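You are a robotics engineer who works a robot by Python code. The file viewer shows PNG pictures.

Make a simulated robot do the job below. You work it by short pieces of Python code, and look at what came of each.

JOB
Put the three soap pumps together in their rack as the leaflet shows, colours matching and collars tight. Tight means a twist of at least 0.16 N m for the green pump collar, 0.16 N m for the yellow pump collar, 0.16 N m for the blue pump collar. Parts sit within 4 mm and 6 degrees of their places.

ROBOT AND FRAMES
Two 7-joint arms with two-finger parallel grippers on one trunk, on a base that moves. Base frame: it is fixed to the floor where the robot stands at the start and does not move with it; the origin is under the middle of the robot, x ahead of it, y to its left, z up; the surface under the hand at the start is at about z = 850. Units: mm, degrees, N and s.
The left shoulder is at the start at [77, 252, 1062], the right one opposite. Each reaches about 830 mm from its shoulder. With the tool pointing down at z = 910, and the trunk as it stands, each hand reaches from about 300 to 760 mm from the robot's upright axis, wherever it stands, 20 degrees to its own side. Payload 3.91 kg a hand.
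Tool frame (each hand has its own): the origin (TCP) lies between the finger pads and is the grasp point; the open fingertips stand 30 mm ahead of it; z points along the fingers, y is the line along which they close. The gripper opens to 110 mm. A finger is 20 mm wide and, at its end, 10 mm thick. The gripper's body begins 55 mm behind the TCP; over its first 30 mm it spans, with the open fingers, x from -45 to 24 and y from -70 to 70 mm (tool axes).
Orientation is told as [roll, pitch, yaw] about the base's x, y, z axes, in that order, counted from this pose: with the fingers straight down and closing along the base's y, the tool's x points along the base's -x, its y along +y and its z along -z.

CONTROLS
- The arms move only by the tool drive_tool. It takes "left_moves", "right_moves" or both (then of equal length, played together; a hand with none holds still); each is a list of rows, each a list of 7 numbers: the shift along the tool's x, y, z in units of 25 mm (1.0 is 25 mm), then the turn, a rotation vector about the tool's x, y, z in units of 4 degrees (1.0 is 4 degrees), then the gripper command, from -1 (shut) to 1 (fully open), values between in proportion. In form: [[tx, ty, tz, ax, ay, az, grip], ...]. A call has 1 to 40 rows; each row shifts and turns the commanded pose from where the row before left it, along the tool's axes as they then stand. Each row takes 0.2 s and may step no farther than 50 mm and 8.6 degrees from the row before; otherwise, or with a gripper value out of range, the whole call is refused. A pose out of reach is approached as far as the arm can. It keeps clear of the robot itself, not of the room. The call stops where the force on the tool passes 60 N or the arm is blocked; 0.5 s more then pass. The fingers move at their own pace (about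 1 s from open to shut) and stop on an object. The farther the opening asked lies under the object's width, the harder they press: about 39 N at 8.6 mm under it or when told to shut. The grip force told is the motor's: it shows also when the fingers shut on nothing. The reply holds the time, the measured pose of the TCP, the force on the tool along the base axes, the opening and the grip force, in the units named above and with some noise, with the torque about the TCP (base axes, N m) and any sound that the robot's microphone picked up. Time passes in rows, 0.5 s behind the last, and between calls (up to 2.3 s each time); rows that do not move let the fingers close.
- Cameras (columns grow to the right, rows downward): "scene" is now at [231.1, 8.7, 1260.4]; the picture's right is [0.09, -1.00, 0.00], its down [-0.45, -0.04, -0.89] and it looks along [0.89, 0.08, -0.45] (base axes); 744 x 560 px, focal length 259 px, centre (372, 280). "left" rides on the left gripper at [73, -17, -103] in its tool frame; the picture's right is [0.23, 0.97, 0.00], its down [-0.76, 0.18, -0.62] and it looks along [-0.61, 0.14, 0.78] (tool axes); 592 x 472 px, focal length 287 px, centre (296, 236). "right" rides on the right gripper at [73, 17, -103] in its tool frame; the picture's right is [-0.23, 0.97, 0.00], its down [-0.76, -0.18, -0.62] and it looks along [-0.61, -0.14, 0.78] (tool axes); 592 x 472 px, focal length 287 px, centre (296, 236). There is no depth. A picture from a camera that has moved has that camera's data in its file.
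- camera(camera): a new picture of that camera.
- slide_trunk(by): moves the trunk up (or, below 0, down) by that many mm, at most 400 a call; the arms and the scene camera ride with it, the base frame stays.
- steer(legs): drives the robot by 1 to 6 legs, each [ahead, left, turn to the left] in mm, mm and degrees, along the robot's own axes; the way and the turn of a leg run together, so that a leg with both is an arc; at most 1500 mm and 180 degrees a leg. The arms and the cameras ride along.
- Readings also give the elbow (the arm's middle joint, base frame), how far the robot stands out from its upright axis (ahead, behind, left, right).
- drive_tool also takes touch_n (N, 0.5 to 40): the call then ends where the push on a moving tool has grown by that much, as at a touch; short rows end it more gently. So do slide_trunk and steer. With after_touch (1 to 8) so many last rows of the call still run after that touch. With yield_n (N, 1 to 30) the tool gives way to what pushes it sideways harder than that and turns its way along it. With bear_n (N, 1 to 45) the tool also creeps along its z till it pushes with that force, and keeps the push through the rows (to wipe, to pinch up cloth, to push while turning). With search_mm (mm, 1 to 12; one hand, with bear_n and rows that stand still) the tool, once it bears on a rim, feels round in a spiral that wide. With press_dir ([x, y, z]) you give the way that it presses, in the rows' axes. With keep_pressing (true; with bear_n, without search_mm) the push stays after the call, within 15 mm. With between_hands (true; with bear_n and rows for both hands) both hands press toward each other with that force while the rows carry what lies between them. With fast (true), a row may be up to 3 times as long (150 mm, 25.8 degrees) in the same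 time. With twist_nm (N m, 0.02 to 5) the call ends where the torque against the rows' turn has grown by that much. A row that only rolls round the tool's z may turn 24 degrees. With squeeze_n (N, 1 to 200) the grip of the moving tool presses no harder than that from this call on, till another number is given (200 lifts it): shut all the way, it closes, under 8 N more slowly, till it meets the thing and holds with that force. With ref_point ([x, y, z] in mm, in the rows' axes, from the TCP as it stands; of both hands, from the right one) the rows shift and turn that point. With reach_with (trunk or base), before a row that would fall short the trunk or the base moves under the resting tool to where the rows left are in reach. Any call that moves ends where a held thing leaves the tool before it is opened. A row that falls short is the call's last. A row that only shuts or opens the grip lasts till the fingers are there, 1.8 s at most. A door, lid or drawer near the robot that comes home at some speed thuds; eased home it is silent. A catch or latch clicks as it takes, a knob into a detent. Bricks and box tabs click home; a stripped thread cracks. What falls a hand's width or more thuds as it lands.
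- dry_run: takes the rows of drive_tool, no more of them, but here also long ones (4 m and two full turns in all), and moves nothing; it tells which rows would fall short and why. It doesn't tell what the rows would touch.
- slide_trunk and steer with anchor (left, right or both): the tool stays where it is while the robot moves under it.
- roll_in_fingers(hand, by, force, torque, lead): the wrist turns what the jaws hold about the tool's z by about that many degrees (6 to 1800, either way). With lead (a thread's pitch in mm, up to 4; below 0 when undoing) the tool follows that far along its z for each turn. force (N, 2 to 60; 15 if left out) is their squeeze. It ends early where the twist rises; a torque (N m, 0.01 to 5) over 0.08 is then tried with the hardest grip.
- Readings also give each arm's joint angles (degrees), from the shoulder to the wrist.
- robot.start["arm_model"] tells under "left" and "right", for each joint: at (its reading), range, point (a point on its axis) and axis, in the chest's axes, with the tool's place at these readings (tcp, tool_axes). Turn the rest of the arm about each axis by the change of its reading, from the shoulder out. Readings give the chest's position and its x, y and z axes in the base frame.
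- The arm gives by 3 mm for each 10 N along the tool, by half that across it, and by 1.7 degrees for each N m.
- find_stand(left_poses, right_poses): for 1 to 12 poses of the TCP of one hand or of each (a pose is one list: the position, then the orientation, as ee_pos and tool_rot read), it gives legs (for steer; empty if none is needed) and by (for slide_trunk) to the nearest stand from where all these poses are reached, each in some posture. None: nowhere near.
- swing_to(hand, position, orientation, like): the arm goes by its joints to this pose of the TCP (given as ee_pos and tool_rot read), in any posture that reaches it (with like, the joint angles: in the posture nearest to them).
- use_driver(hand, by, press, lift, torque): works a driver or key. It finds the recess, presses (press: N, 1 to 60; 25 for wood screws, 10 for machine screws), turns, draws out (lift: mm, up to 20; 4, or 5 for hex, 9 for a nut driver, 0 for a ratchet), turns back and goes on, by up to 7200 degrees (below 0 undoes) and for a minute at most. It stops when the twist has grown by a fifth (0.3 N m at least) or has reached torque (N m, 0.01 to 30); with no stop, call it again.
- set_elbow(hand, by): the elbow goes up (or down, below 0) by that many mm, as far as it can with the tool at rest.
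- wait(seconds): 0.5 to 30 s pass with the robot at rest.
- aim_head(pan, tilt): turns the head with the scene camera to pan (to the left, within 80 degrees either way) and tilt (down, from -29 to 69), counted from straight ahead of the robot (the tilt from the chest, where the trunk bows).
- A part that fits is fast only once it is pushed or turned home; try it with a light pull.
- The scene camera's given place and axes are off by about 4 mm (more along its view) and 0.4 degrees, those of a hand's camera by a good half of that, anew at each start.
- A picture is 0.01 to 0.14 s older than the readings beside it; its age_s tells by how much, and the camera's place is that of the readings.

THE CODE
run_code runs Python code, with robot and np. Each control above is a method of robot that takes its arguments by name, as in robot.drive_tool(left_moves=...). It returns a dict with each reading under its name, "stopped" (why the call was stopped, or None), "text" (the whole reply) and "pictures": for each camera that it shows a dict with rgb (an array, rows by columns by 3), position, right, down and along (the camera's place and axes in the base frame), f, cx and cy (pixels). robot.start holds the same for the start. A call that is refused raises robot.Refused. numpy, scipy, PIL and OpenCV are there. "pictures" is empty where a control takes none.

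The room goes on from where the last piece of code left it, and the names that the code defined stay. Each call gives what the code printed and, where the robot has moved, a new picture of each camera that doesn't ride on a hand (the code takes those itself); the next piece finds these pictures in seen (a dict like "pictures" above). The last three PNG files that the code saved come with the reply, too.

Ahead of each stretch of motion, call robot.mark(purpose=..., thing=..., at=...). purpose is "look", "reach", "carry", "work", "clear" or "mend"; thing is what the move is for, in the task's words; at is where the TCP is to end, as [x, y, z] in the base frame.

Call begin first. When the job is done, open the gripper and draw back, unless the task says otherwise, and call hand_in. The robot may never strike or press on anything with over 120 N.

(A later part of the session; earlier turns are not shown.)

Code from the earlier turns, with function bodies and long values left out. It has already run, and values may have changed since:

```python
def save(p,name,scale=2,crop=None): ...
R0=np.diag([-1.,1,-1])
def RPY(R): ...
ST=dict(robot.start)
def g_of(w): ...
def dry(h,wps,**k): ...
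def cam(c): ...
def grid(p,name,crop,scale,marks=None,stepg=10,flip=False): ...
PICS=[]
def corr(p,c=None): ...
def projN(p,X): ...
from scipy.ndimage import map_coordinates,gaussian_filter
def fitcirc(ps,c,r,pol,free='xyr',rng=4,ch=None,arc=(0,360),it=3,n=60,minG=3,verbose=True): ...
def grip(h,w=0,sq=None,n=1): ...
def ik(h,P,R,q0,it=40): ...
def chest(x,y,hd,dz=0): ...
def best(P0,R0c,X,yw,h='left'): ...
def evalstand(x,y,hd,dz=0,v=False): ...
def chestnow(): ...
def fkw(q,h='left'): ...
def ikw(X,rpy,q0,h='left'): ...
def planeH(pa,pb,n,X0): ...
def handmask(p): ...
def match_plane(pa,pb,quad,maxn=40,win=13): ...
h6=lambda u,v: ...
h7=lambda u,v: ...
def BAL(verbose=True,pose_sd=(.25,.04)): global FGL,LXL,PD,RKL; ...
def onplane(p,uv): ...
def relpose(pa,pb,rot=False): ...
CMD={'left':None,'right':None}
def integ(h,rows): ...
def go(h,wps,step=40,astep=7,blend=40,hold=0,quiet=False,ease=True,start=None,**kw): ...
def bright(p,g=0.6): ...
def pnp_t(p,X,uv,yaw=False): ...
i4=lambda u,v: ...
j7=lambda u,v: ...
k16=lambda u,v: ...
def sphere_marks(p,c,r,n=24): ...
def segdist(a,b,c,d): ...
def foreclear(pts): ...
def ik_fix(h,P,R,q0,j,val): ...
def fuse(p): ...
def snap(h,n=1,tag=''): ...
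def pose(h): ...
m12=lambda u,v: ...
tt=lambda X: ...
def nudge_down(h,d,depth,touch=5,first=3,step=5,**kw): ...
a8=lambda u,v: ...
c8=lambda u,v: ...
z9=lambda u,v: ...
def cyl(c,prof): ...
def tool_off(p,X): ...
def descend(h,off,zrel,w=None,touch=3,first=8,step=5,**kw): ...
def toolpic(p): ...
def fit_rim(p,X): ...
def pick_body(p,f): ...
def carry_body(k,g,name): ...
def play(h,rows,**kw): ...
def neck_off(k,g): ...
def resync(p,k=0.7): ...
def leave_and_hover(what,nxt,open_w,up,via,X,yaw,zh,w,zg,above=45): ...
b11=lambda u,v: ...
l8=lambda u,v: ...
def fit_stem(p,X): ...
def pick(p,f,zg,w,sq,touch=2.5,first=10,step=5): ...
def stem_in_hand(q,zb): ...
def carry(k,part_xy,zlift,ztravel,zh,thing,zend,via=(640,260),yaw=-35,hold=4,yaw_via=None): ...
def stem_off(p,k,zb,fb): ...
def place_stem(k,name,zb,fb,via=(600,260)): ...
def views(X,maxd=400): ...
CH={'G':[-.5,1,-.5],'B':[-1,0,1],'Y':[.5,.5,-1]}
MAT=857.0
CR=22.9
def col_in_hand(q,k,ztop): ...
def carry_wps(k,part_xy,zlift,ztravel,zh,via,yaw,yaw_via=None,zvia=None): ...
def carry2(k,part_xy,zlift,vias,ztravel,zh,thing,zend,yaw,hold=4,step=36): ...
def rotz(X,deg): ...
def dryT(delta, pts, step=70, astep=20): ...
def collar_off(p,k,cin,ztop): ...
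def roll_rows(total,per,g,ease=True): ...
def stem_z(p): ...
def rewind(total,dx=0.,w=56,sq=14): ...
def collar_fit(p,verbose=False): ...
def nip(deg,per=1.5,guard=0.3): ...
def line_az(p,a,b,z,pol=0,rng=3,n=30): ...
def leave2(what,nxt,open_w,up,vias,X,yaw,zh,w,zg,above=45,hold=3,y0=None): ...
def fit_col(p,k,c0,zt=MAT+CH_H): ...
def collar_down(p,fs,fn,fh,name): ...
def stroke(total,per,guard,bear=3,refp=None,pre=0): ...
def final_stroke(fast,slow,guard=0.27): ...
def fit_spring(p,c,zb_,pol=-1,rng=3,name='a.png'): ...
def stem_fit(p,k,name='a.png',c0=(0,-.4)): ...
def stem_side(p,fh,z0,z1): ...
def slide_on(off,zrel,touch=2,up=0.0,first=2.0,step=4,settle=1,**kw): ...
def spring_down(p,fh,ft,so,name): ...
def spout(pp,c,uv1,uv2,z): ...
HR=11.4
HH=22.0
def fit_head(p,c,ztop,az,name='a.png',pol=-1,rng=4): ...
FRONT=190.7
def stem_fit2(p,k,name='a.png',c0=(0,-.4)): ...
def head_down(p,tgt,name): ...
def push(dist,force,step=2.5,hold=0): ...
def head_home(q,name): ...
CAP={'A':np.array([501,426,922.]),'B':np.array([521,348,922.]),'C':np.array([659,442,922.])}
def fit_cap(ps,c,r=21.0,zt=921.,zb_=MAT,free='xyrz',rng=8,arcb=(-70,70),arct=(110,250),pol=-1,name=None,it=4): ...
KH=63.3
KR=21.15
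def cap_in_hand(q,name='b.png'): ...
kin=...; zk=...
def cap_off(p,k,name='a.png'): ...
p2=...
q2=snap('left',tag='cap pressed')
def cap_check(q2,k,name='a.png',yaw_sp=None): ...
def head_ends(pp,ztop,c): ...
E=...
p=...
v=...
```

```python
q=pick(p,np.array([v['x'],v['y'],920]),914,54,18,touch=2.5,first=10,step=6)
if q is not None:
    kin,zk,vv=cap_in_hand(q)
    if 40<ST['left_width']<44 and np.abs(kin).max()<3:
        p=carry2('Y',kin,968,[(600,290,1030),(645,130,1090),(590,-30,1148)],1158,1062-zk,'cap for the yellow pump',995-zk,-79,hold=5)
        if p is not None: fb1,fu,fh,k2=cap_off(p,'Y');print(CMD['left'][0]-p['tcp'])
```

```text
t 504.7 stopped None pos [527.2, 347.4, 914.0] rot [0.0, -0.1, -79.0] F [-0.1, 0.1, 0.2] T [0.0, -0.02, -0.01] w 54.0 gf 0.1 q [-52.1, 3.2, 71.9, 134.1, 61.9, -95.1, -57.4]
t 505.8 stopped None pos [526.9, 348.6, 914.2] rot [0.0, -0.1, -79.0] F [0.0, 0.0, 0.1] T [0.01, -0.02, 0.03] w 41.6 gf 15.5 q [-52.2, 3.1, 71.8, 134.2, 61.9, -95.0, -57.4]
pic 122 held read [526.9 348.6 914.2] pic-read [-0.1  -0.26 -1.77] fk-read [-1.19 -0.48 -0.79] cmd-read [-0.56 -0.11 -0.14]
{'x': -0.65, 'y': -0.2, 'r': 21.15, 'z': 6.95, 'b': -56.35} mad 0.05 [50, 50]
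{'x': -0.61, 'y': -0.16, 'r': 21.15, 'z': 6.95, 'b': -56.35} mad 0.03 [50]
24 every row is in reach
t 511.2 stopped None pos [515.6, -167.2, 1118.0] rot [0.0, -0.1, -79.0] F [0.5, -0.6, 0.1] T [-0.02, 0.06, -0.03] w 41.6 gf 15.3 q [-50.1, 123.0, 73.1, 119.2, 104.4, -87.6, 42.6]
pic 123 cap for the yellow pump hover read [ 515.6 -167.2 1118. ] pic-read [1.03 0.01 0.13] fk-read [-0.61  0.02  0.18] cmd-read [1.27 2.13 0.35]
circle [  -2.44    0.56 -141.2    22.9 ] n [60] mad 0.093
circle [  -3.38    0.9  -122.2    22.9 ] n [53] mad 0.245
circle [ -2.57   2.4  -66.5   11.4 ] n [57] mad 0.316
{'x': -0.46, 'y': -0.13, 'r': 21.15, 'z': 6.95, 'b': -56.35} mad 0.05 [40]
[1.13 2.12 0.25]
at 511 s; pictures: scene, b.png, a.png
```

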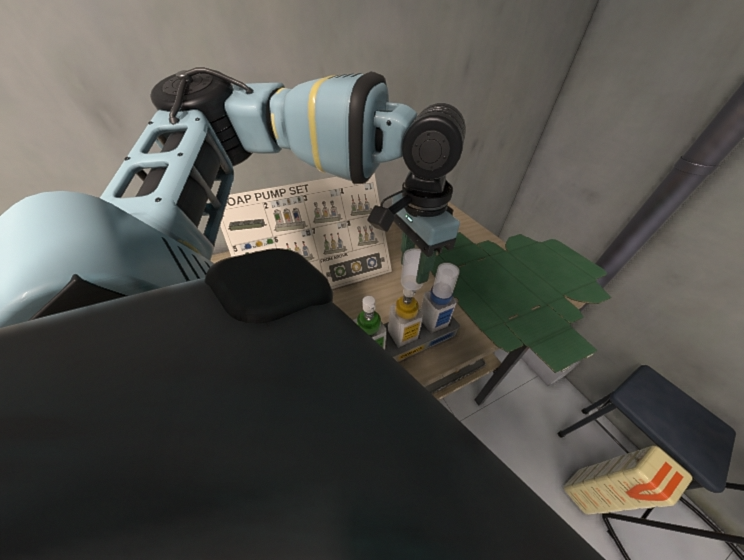

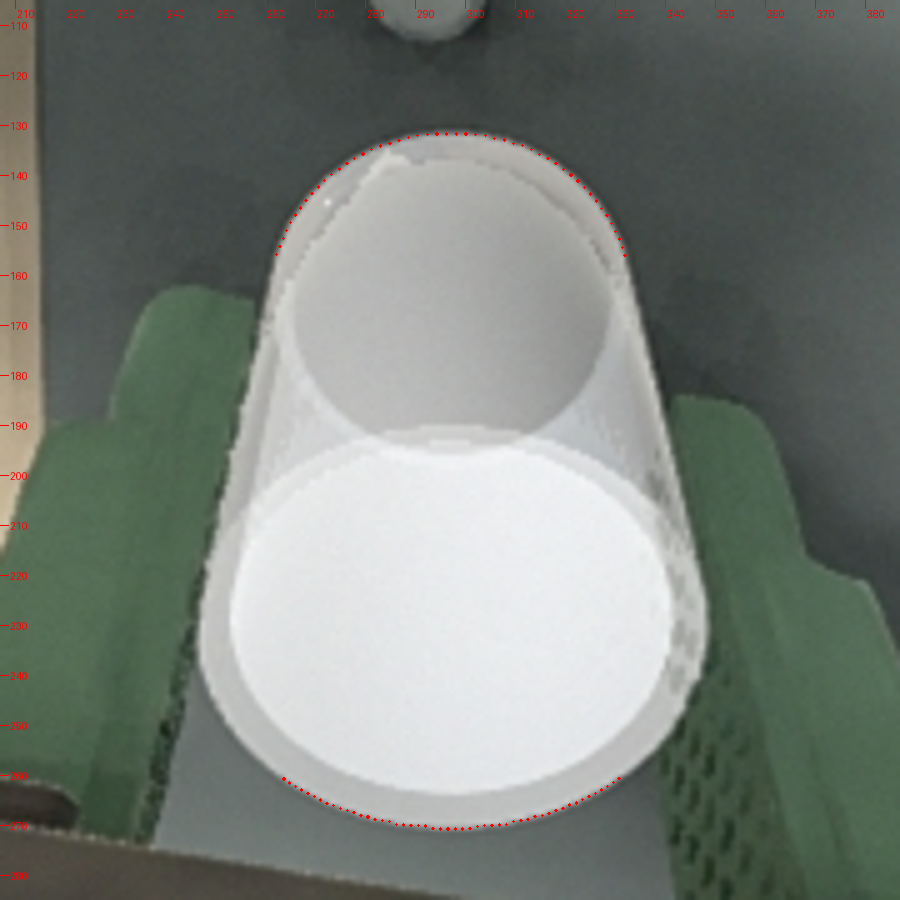

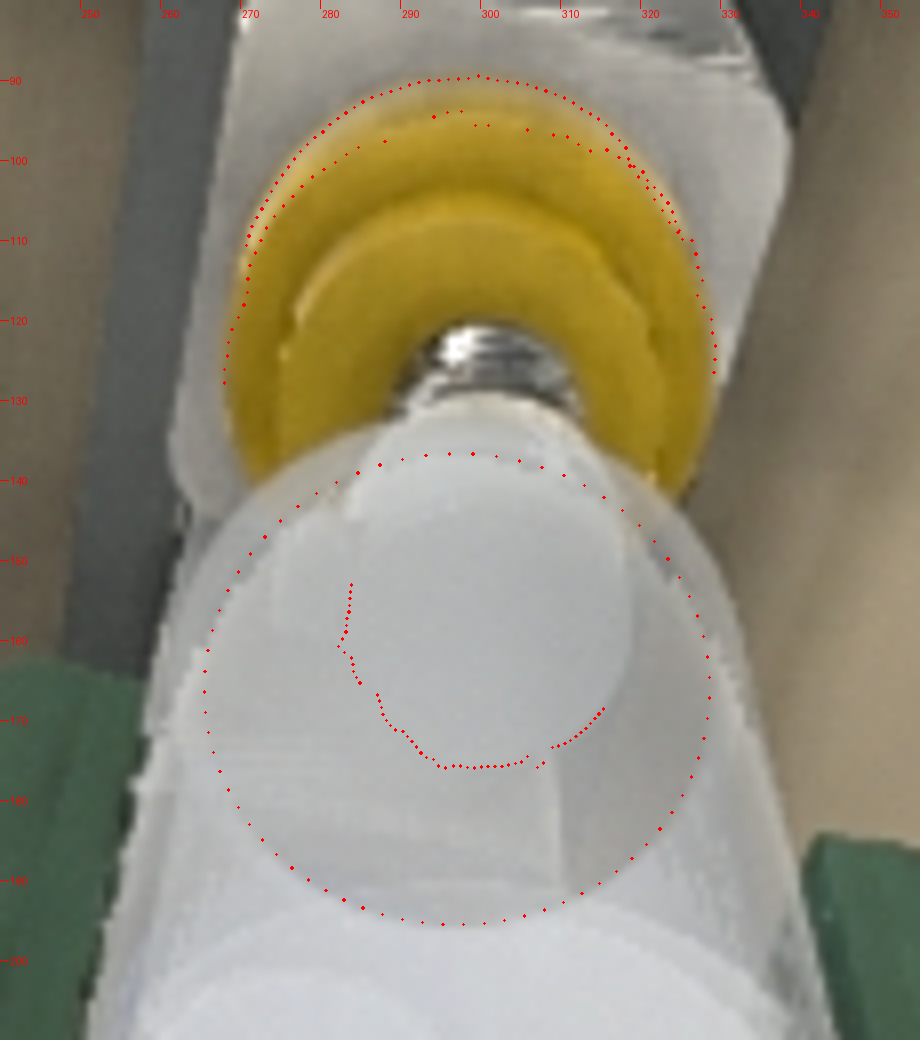

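```python
def cap_down(p,tgt,k2,k,name,kl=0.3):
    off=p['Rt']@R0@np.r_[np.array(tgt)-k2,0];lag=CMD['left'][0]-p['tcp'];off[:2]-=kl*np.clip(lag[:2],-3,3);print(off,lag)
    r=descend('left',off,p['tcp'][2]+zk-995+4,touch=3,first=5,step=4)
    q=snap('left',tag=name);print(q['tcp'],'cap bottom',q['tcp'][2]+zk);print([l for l in r['text'].split('\n') if not l.startswith('right')][16:])
    if q['tcp'][2]+zk<998: cap_check(q,k)
    else: cap_off(q,k)
    return q
q=cap_down(p,(-2.85,0.8),k2,'Y','cap on yellow')
```

```text
[ 0.12  1.89 -0.  ] [1.13 2.12 0.25]
t 516.0 stopped stopped in row 20 (left hand): the force on the tool changed by as much as was asked; the commanded pose now lies on the row's line, as far along as the tool got pos [516.0, -164.4, 1051.1] rot [0.0, -0.1, -79.0] F [0.2, -0.5, -0.2] T [-0.01, -0.01, 0.0] w 41.6 gf 15.8 q [-47.8, 124.2, 59.2, 121.8, 99.0, -75.8, 43.5]
pic 124 cap on yellow read [ 516.  -164.4 1051.1] pic-read [0.13 0.06 0.02] fk-read [ 0.7  -0.06 -0.61] cmd-read [ 0.99  1.22 -0.2 ]
[ 516.28 -164.4  1050.9 ] cap bottom 994.5537534290401
['stops so far: 1, the hardest at 65 N', "stopped in row 20 (left hand): the force on the tool changed by as much as was asked; the commanded pose now lies on the row's line, as far along as the tool got"]
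{'x': -0.47, 'y': -0.16, 'r': 21.15, 'z': 6.95, 'b': -56.35} mad 0.04 [50]
circle [ -0.4   -0.09 -56.35  22.9 ] n [60] mad 0.173
circle [ -0.6   -0.22 -73.45  22.9 ] n [60] mad 0.053
circle [ 1.47  1.09 -1.47 11.4 ] n [60] mad 0.034
at 516 s; pictures: scene, a.png
```

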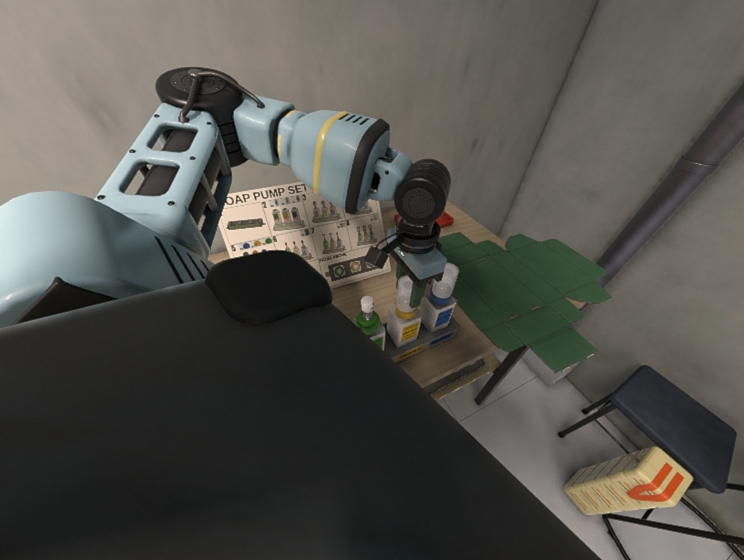

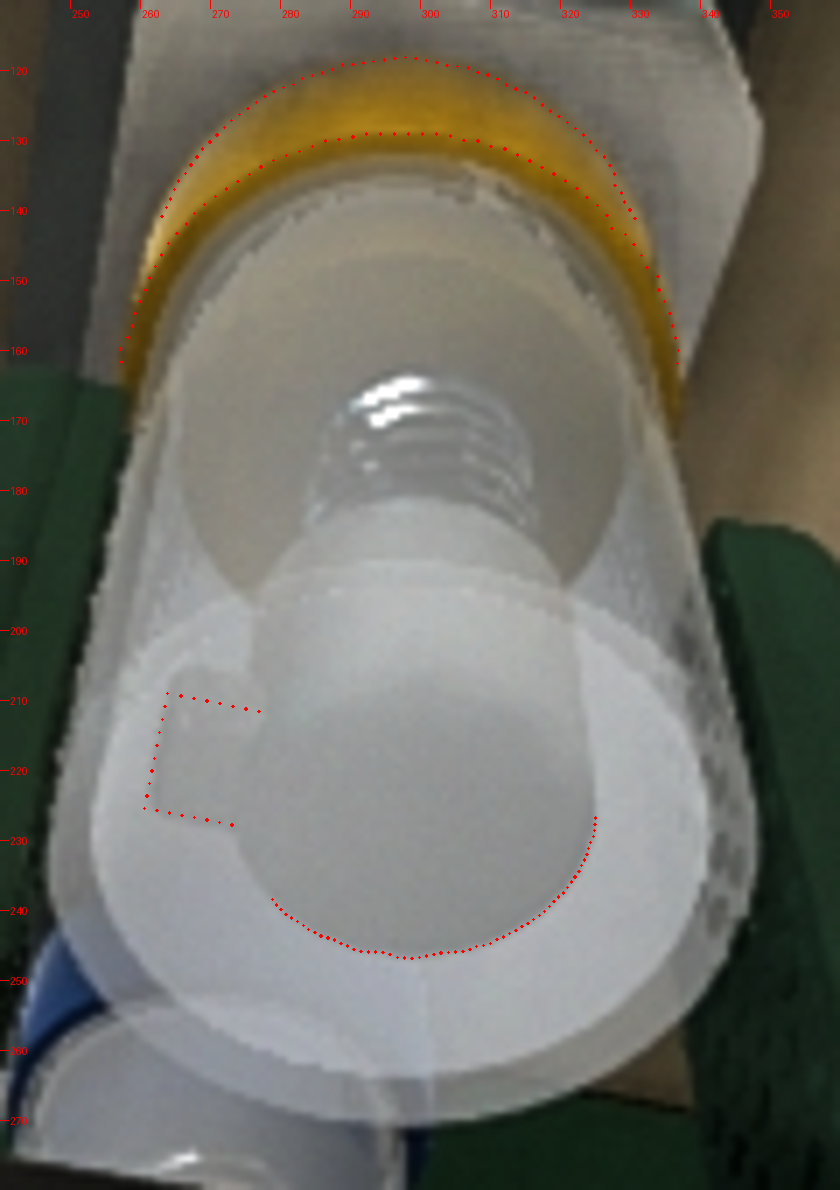

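```python
resync(q,.7)
p=leave2('cap on the yellow pump','cap for the green pump',58,1120,[(600,-20,1110),(640,170,1060),(570,360,1018)],CAP['A'],-79,962,60,914,above=36,hold=4)
if p is not None:
    save(bright(p,.8),'c.png');v=fit_cap(p,CAP['A'],r=KR,zt=MAT+KH,free='xyr',rng=7,name='a.png')
```

```text
23 every row is in reach
t 516.5 stopped None pos [515.9, -164.3, 1051.1] rot [0.0, -0.1, -79.0] F [-0.8, -1.0, -0.1] T [0.03, 0.01, 0.02] w 58.4 gf 0.1 q [-47.8, 124.2, 59.2, 121.9, 99.0, -75.8, 43.6]
t 521.6 stopped None pos [505.9, 429.2, 962.4] rot [0.2, 0.2, -79.3] F [0.2, -0.5, 0.1] T [0.0, 0.01, -0.01] w 59.4 gf 0.0 q [-55.3, -2.2, 86.8, 127.8, 71.5, -99.0, -72.8]
pic 125 hover cap for the green pump read [505.9 429.2 962.4] pic-read [ 1.26 -0.75  0.01] fk-read [ 0.26 -1.02 -0.81] cmd-read [-0.97 -1.52 -0.4 ]
{'x': 504.35, 'y': 427.02, 'r': 21.2, 'z': 920.3, 'b': 857.0} mad 0.05 [50, 50]
at 522 s; pictures: scene, c.png, a.png
```

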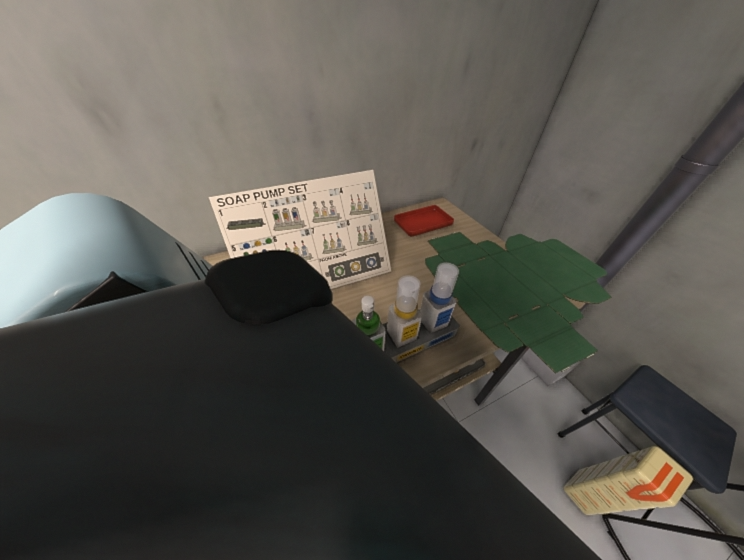

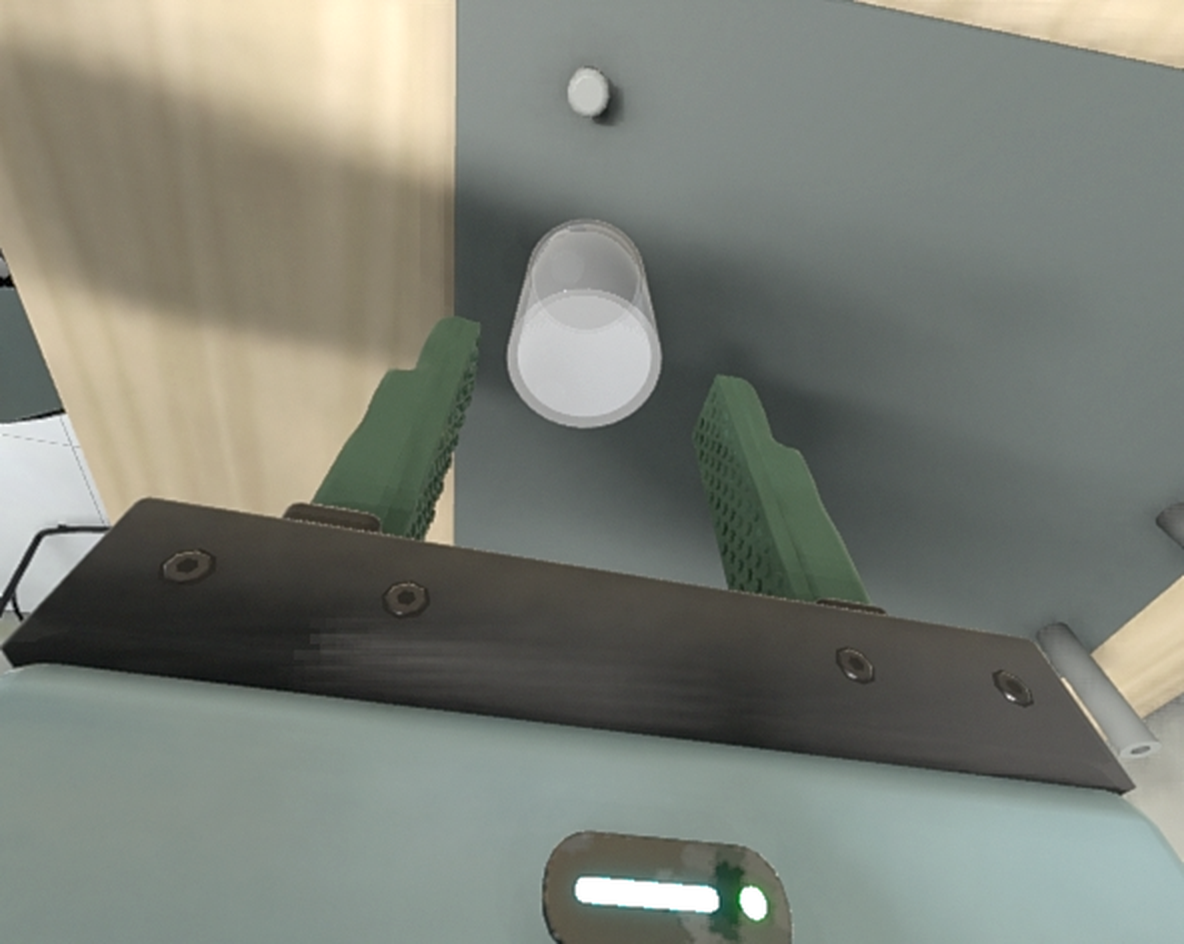

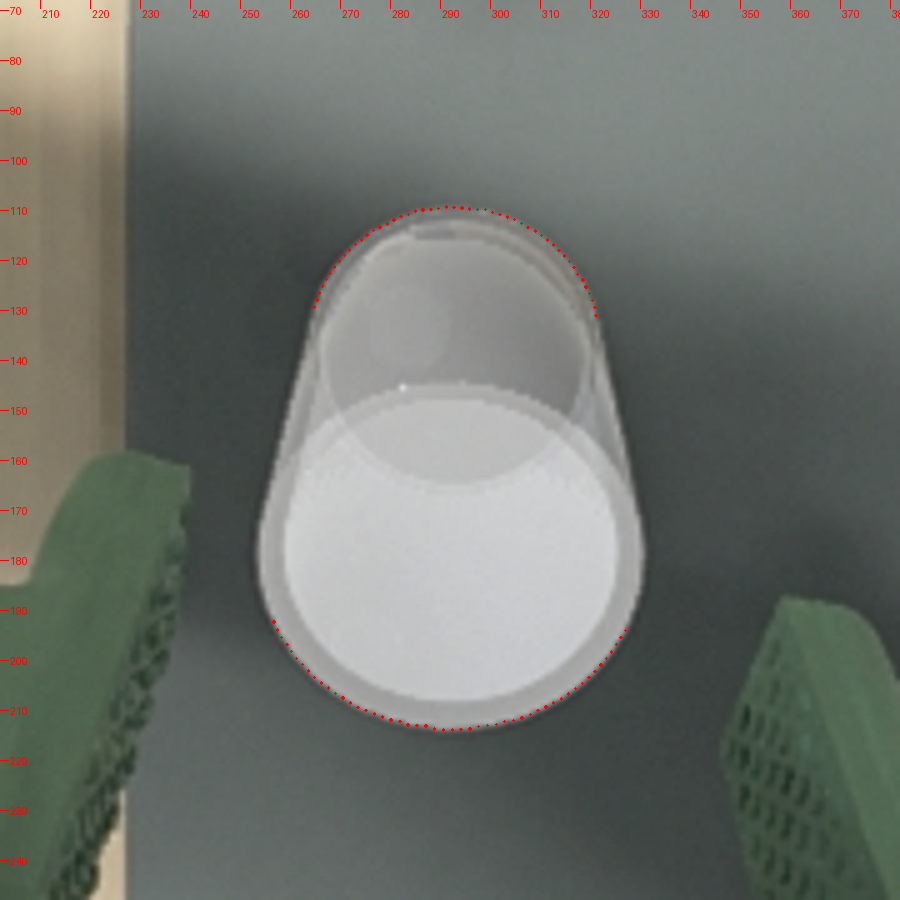

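```python
q=pick(p,np.array([v['x'],v['y'],920]),914,54,18,touch=2.5,first=10,step=6)
if q is not None:
    kin,zk,vv=cap_in_hand(q)
    if 40<ST['left_width']<44 and np.abs(kin).max()<3:
        p=carry2('G',kin,985,[(590,320,1040),(640,150,1095),(575,0,1148)],1158,1062-zk,'cap for the green pump',995-zk,-79,hold=5)
        if p is not None: fb1,fu,fh,k2=cap_off(p,'G');print(CMD['left'][0]-p['tcp'])
```

```text
t 524.2 stopped None pos [503.9, 427.3, 916.0] rot [0.2, 0.2, -79.3] F [0.1, 0.2, -0.3] T [0.03, -0.01, 0.0] w 54.4 gf 0.1 q [-51.4, -3.8, 80.7, 125.3, 63.9, -95.3, -75.2]
t 525.5 stopped None pos [503.7, 427.4, 915.8] rot [0.1, 0.2, -79.3] F [0.0, 0.2, 0.2] T [0.04, 0.0, 0.01] w 41.4 gf 14.9 q [-51.4, -3.8, 80.7, 125.3, 64.0, -95.3, -75.2]
pic 126 held read [503.7 427.4 915.8] pic-read [-0.48 -1.89 -1.51] fk-read [ 0.1   0.13 -1.  ] cmd-read [ 0.21 -0.92 -1.93]
{'x': 0.13, 'y': -0.26, 'r': 21.15, 'z': 5.34, 'b': -57.96} mad 0.05 [50, 50]
{'x': 0.15, 'y': -0.29, 'r': 21.15, 'z': 5.34, 'b': -57.96} mad 0.04 [50]
24 every row is in reach
t 530.9 stopped None pos [501.8, -75.3, 1118.7] rot [0.1, 0.2, -79.3] F [-0.2, 0.4, 0.0] T [0.0, -0.01, 0.0] w 41.4 gf 15.3 q [-50.6, 108.7, 78.2, 136.1, 104.6, -93.1, 46.9]
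pic 127 cap for the green pump hover read [ 501.8  -75.3 1118.7] pic-read [ 0.29 -1.3  -0.78] fk-read [ 0.03 -0.27 -0.18] cmd-read [-1.74 -2.1   1.26]
circle [   1.96   -3.31 -141.48   22.9 ] n [60] mad 0.096
circle [   1.48   -3.34 -122.48   22.9 ] n [55] mad 0.139
circle [  1.88  -2.32 -66.78  11.4 ] n [56] mad 0.158
{'x': 0.25, 'y': -0.28, 'r': 21.15, 'z': 5.34, 'b': -57.96} mad 0.04 [47]
[-1.85 -1.57  1.58]
at 531 s; pictures: scene, b.png, a.png
```

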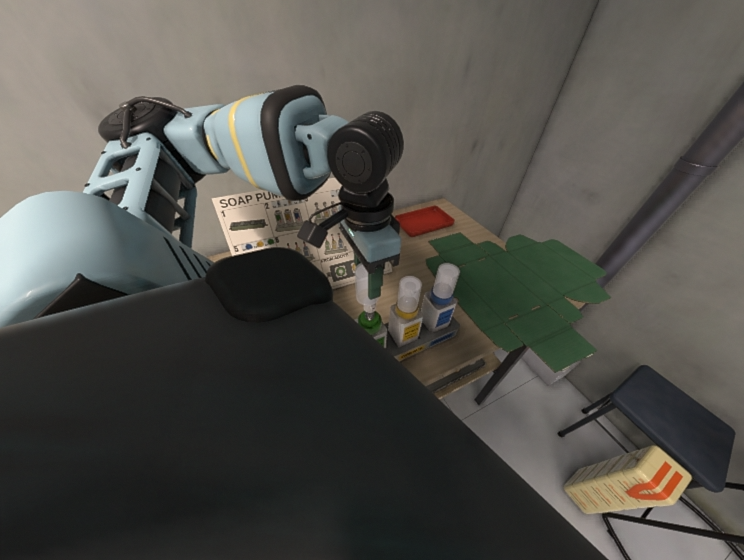

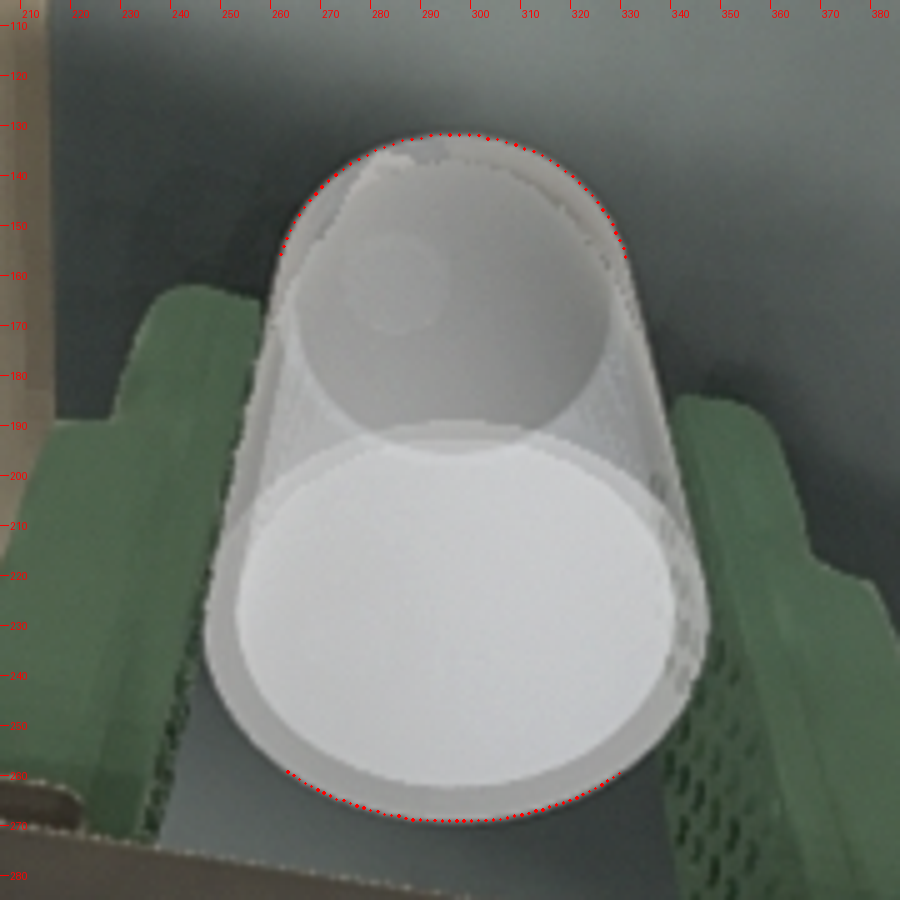

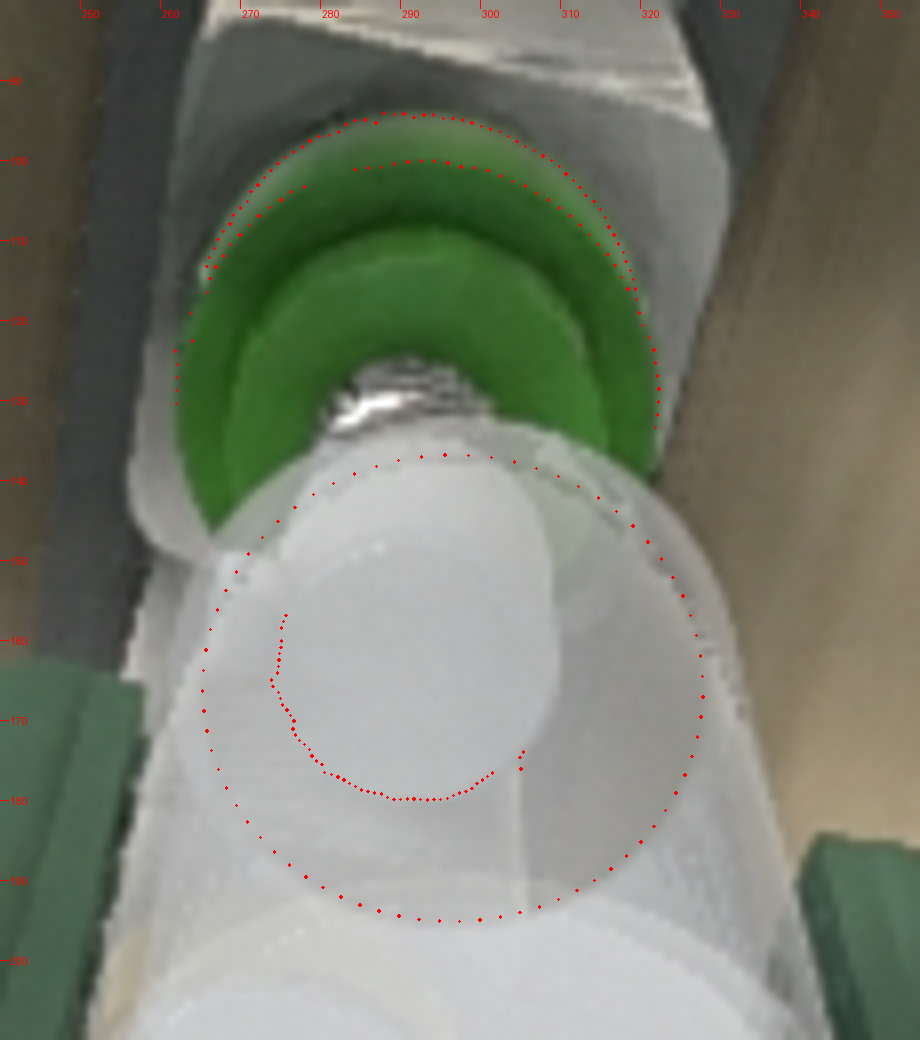

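```python
q=cap_down(p,(1.75,-3.3),k2,'G','cap on green')
```

```text
[-2.14 -1.57 -0.01] [-1.85 -1.57  1.58]
t 535.1 stopped stopped in row 18 (left hand): the force on the tool changed by as much as was asked; the commanded pose now lies on the row's line, as far along as the tool got pos [497.8, -77.8, 1062.6] rot [0.1, 0.2, -79.3] F [-0.6, 0.3, 1.3] T [-0.02, 0.0, -0.02] w 41.4 gf 15.1 q [-47.2, 110.2, 61.5, 137.9, 96.0, -82.5, 47.8]
pic 128 cap on green read [ 497.8  -77.8 1062.6] pic-read [ 0.73  1.36 -0.24] fk-read [ 2.03 -0.62  0.34] cmd-read [ 0.12 -1.16  0.03]
[ 498.72  -77.55 1062.63] cap bottom 1004.671853535255
['stops so far: 1, the hardest at 65 N', "stopped in row 18 (left hand): the force on the tool changed by as much as was asked; the commanded pose now lies on the row's line, as far along as the tool got"]
circle [  1.33   0.61 -85.73  22.9 ] n [58] mad 0.113
circle [  0.98   0.69 -66.73  22.9 ] n [57] mad 0.125
circle [  1.73   0.92 -11.03  11.4 ] n [56] mad 0.085
{'x': 0.51, 'y': -0.15, 'r': 21.15, 'z': 5.34, 'b': -57.96} mad 0.03 [50]
at 535 s; pictures: scene, a.png
```

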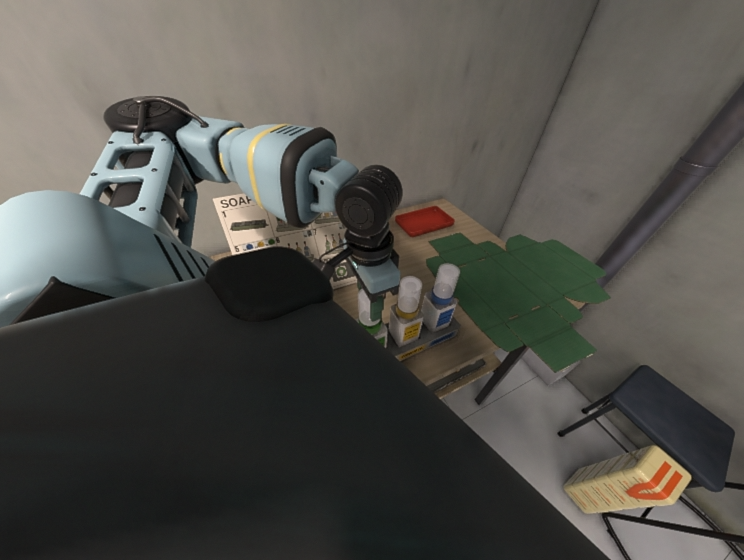

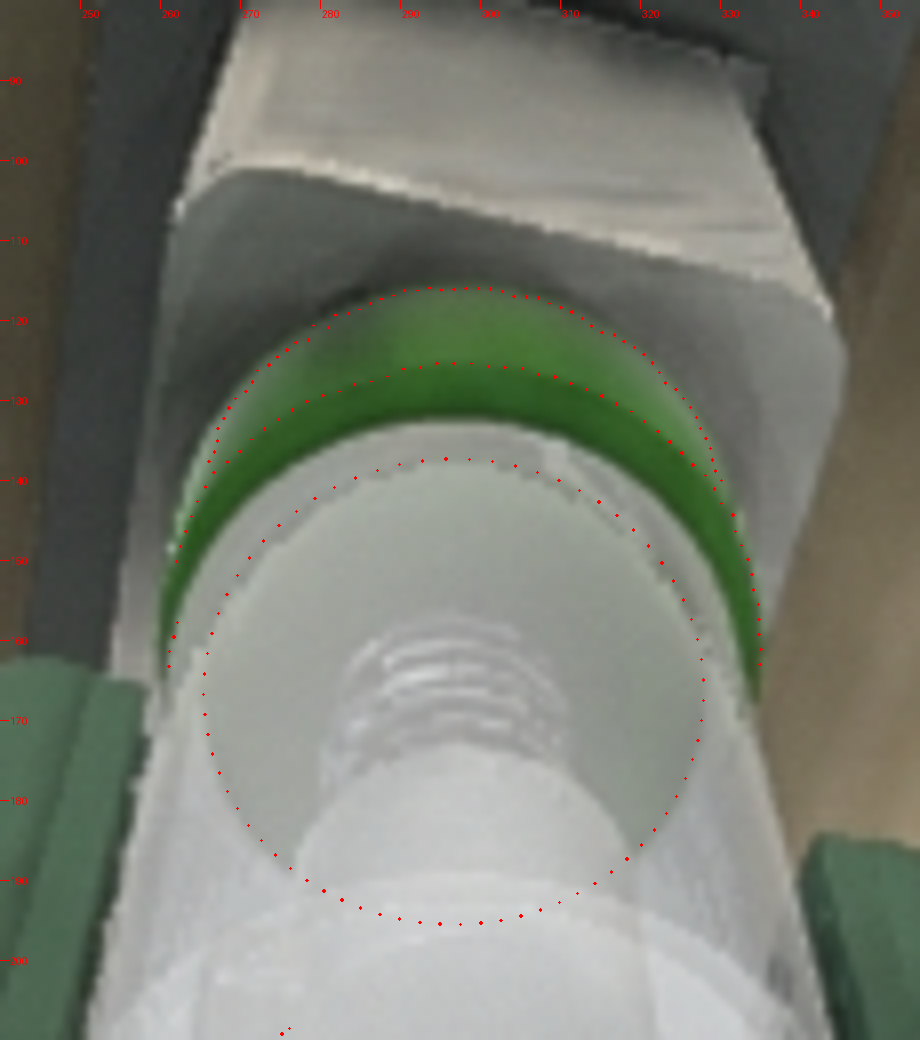

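```python
off=q['Rt']@R0@np.r_[0.75,0.85,0]
r=slide_on(off,14,touch=3,up=0.,first=1.5,step=3,settle=0)
q=snap('left',tag='cap on green');print(q['tcp'],'cap bottom',q['tcp'][2]+zk)
if q['tcp'][2]+zk<998: cap_check(q,'G')
else: cap_off(q,'G')
```

```text
t 537.2 stopped stopped in row 8 (left hand): the force on the tool changed by as much as was asked; the commanded pose now lies on the row's line, as far along as the tool got pos [500.3, -79.2, 1051.7] rot [0.1, 0.3, -79.3] F [0.5, 0.3, 0.8] T [0.01, 0.03, -0.02] w 41.4 gf 15.3 q [-50.2, 111.0, 60.1, 137.0, 93.6, -80.5, 47.7]
pic 129 cap on green read [ 500.3  -79.2 1051.7] pic-read [0.09 0.53 0.3 ] fk-read [-1.59  0.2  -0.33] cmd-read [-1.4  -0.34 -0.01]
[ 499.8   -78.96 1051.69] cap bottom 993.7282500227959
{'x': 0.47, 'y': -0.14, 'r': 21.15, 'z': 5.34, 'b': -57.96} mad 0.05 [50]
circle [ -0.46  -0.31 -57.96  22.9 ] n [52] mad 0.152
circle [ -0.62  -0.14 -75.06  22.9 ] n [58] mad 0.121
circle [-0.04  0.19 -1.25 11.4 ] n [60] mad 0.027
at 537 s; pictures: scene, a.png
```

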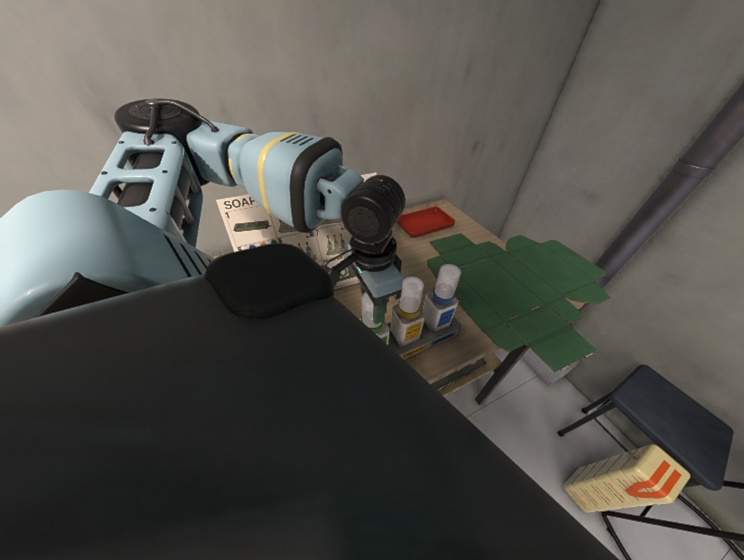

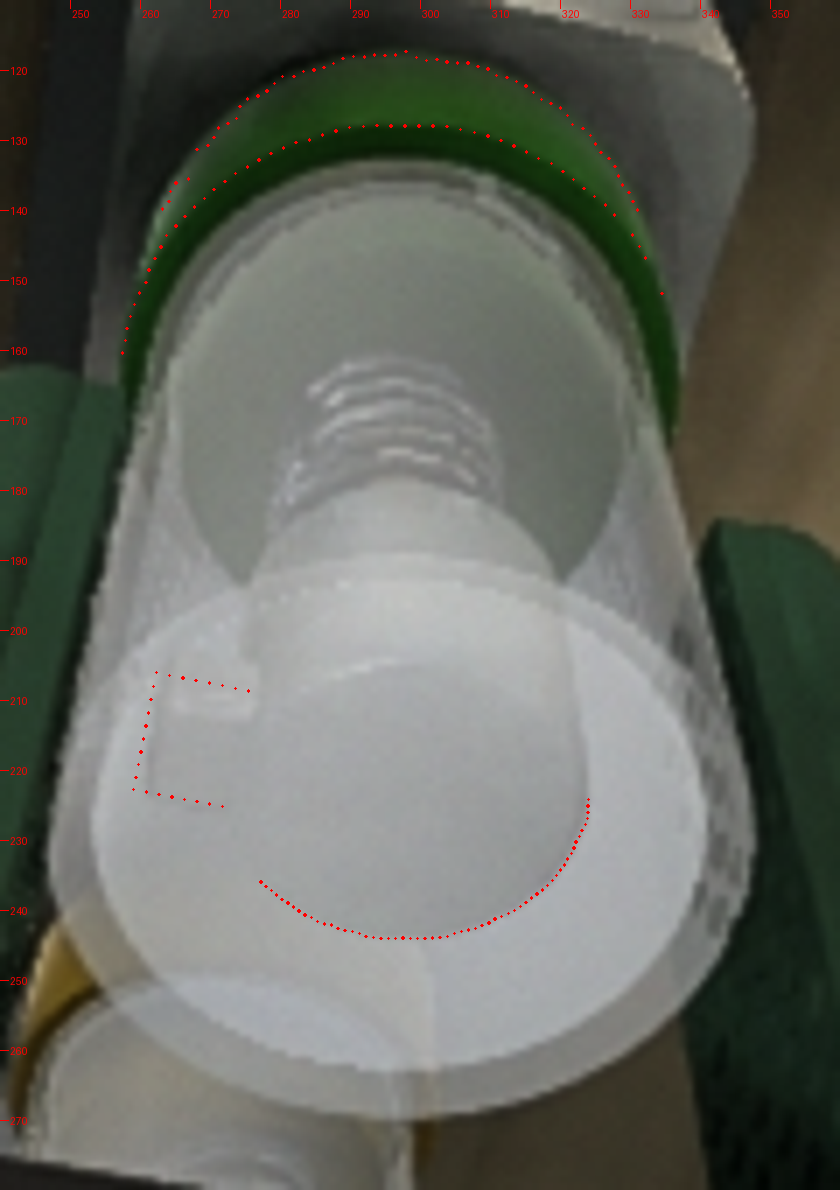

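```python
def enh(p,crop,lo=None,hi=None):
    x0,y0,x1,y1=crop;g=p['rgb'].astype(float).mean(2);g=gaussian_filter(g,.6);c=g[y0:y1,x0:x1]
    lo=np.percentile(c,3) if lo is None else lo;hi=np.percentile(c,99) if hi is None else hi
    o=np.clip((g-lo)/(hi-lo),0,1)*255;q=dict(p);q['rgb']=np.dstack([o]*3).astype(np.uint8);return q
def spout_box(pp,c,az):
    tp=toolpic(pp);q=corr(tp);a=az-RPY(pp['Rt'])[2]
    d=np.array([np.cos(np.radians(a)),np.sin(np.radians(a)),0]);n=np.array([-d[1],d[0],0]);cc=np.array([c[0],c[1],c[2]-1.8])
    return projN(q,np.array([cc+d*a+n*b for a,b in [(t,s*4.55) for t in np.linspace(11,16.7,6) for s in (1,-1)]+[(16.7,t) for t in np.linspace(-4.5,4.5,8)]]))
for nm,i,c in [('a.png',120,(2.52,.68,-1.57)),('b.png',124,(1.47,1.09,-1.47)),('c.png',129,(-.04,.19,-1.25))]:
    crop=(254,196,300,240)
    grid(enh(PICS[i],(256,200,290,236)),nm,crop,18,marks=[spout_box(PICS[i],c,FRONT)],stepg=5)
```

```text
at 537 s; pictures: a.png, b.png, c.png
```

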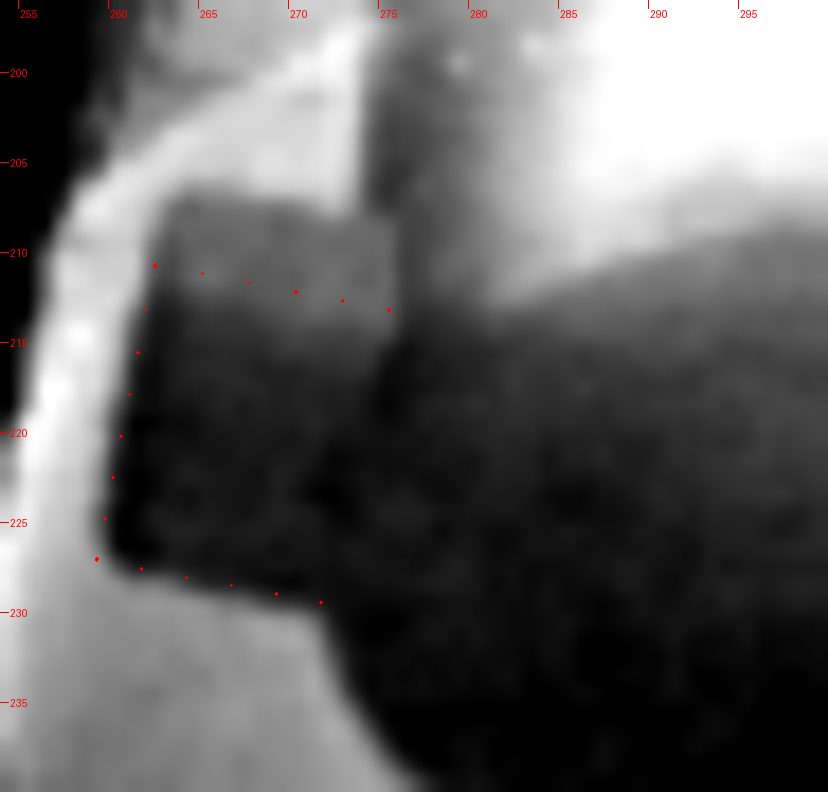

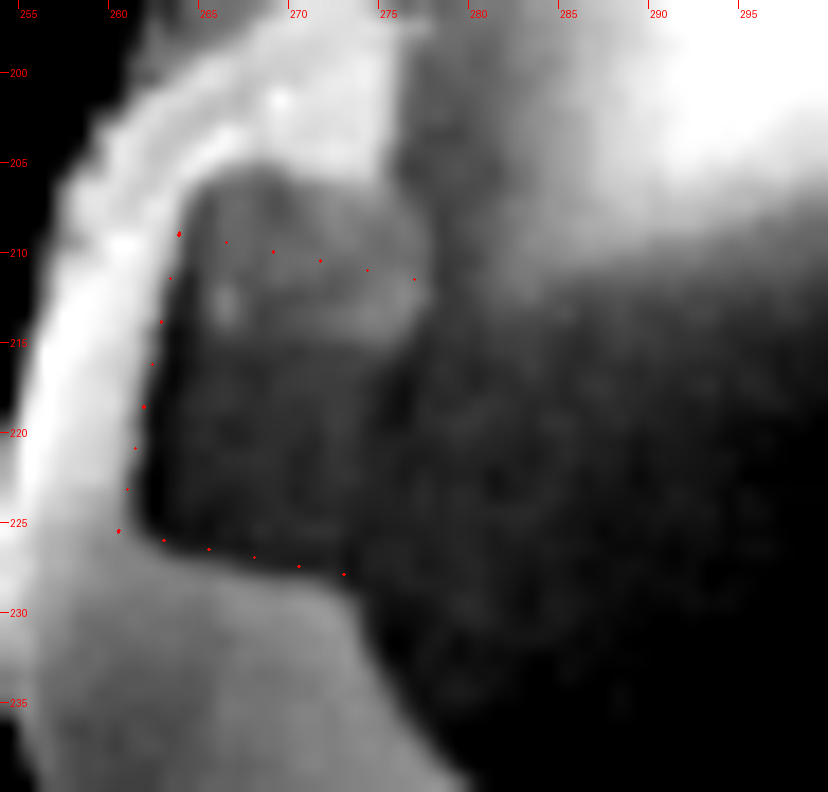

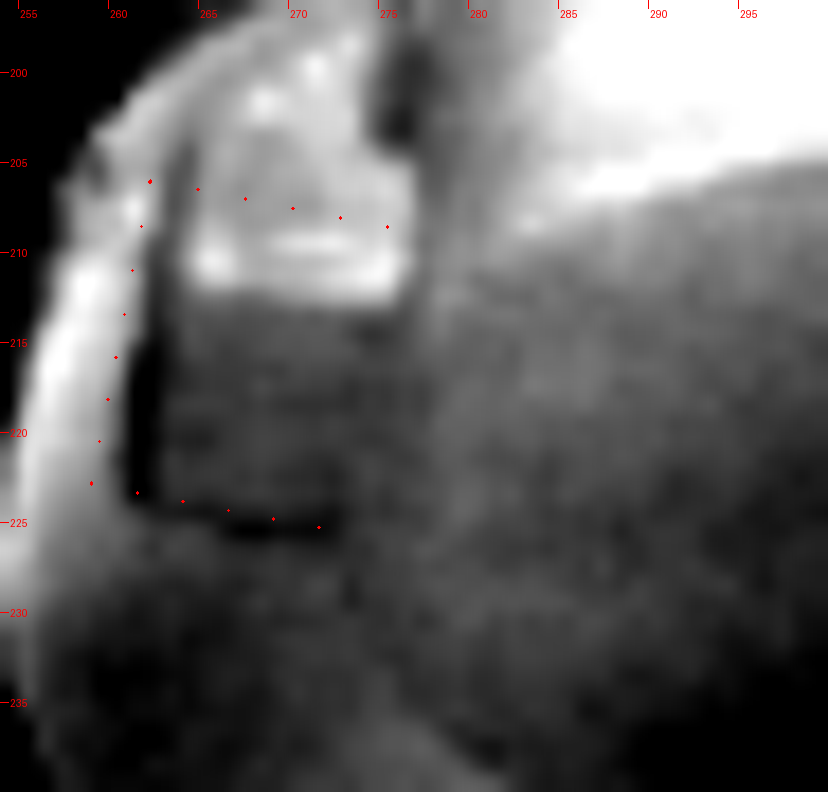

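```python
resync(q,.7);a,R_=CMD['left']
wps=[([a[0],a[1],1135],None,g_of(60)),([560,-10,1185],None,g_of(80))]
d=dry('left',wps,step=36,astep=8,blend=36,start=CMD['left'])
if 'every row' in d['text']:
    robot.mark(purpose='clear',thing='cap on the green pump',at=[560.,-10.,1185.])
    grip('left',58,sq=200)
    r=go('left',wps,step=36,astep=8,blend=36,start=CMD['left'],hold=1)
    pf=snap('left',tag='final');save(bright(pf,.8),'a.png')
    sc=robot.camera(camera='scene')['pictures']['scene'];grid(bright(sc,.8),'b.png',(330,240,490,380),7,stepg=20)
    print(r['text'][-300:])
```

```text
7 every row is in reach
t 537.8 stopped None pos [501.1, -79.2, 1052.6] rot [0.1, 0.3, -79.3] F [0.2, -0.5, -0.6] T [0.05, 0.02, -0.01] w 58.4 gf 0.0 q [-50.2, 110.9, 60.1, 136.8, 93.6, -80.5, 47.6]
t 539.9 stopped None pos [561.0, -9.9, 1184.5] rot [0.0, 0.0, -79.5] F [0.0, 0.0, 0.1] T [-0.01, -0.04, -0.02] w 80.1 gf 0.1 q [-27.0, 95.3, 66.2, 132.0, 111.5, -106.6, 32.0]
pic 130 final read [ 561.    -9.9 1184.5] pic-read [-0.73 -0.51 -0.57] fk-read [-1.18 -0.84 -0.61] cmd-read [-1.  -0.1  0.5]
wn, up): [-493.0, 22.0]
robot x, y, heading: [98.5, 56.0, -61.9]
stands out: [384.0, 280.0, 650.0, 629.0]
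chest position: [96.6, 54.7, 1243.1]
chest axes: [[0.4605, -0.861, -0.216], [0.8818, 0.4716, 0.0001], [0.1017, -0.1905, 0.9764]]
head pan, tilt: [48.0, 44.9]
stops so far: 1, the hardest at 65 N
at 540 s; pictures: scene, a.png, b.png
```

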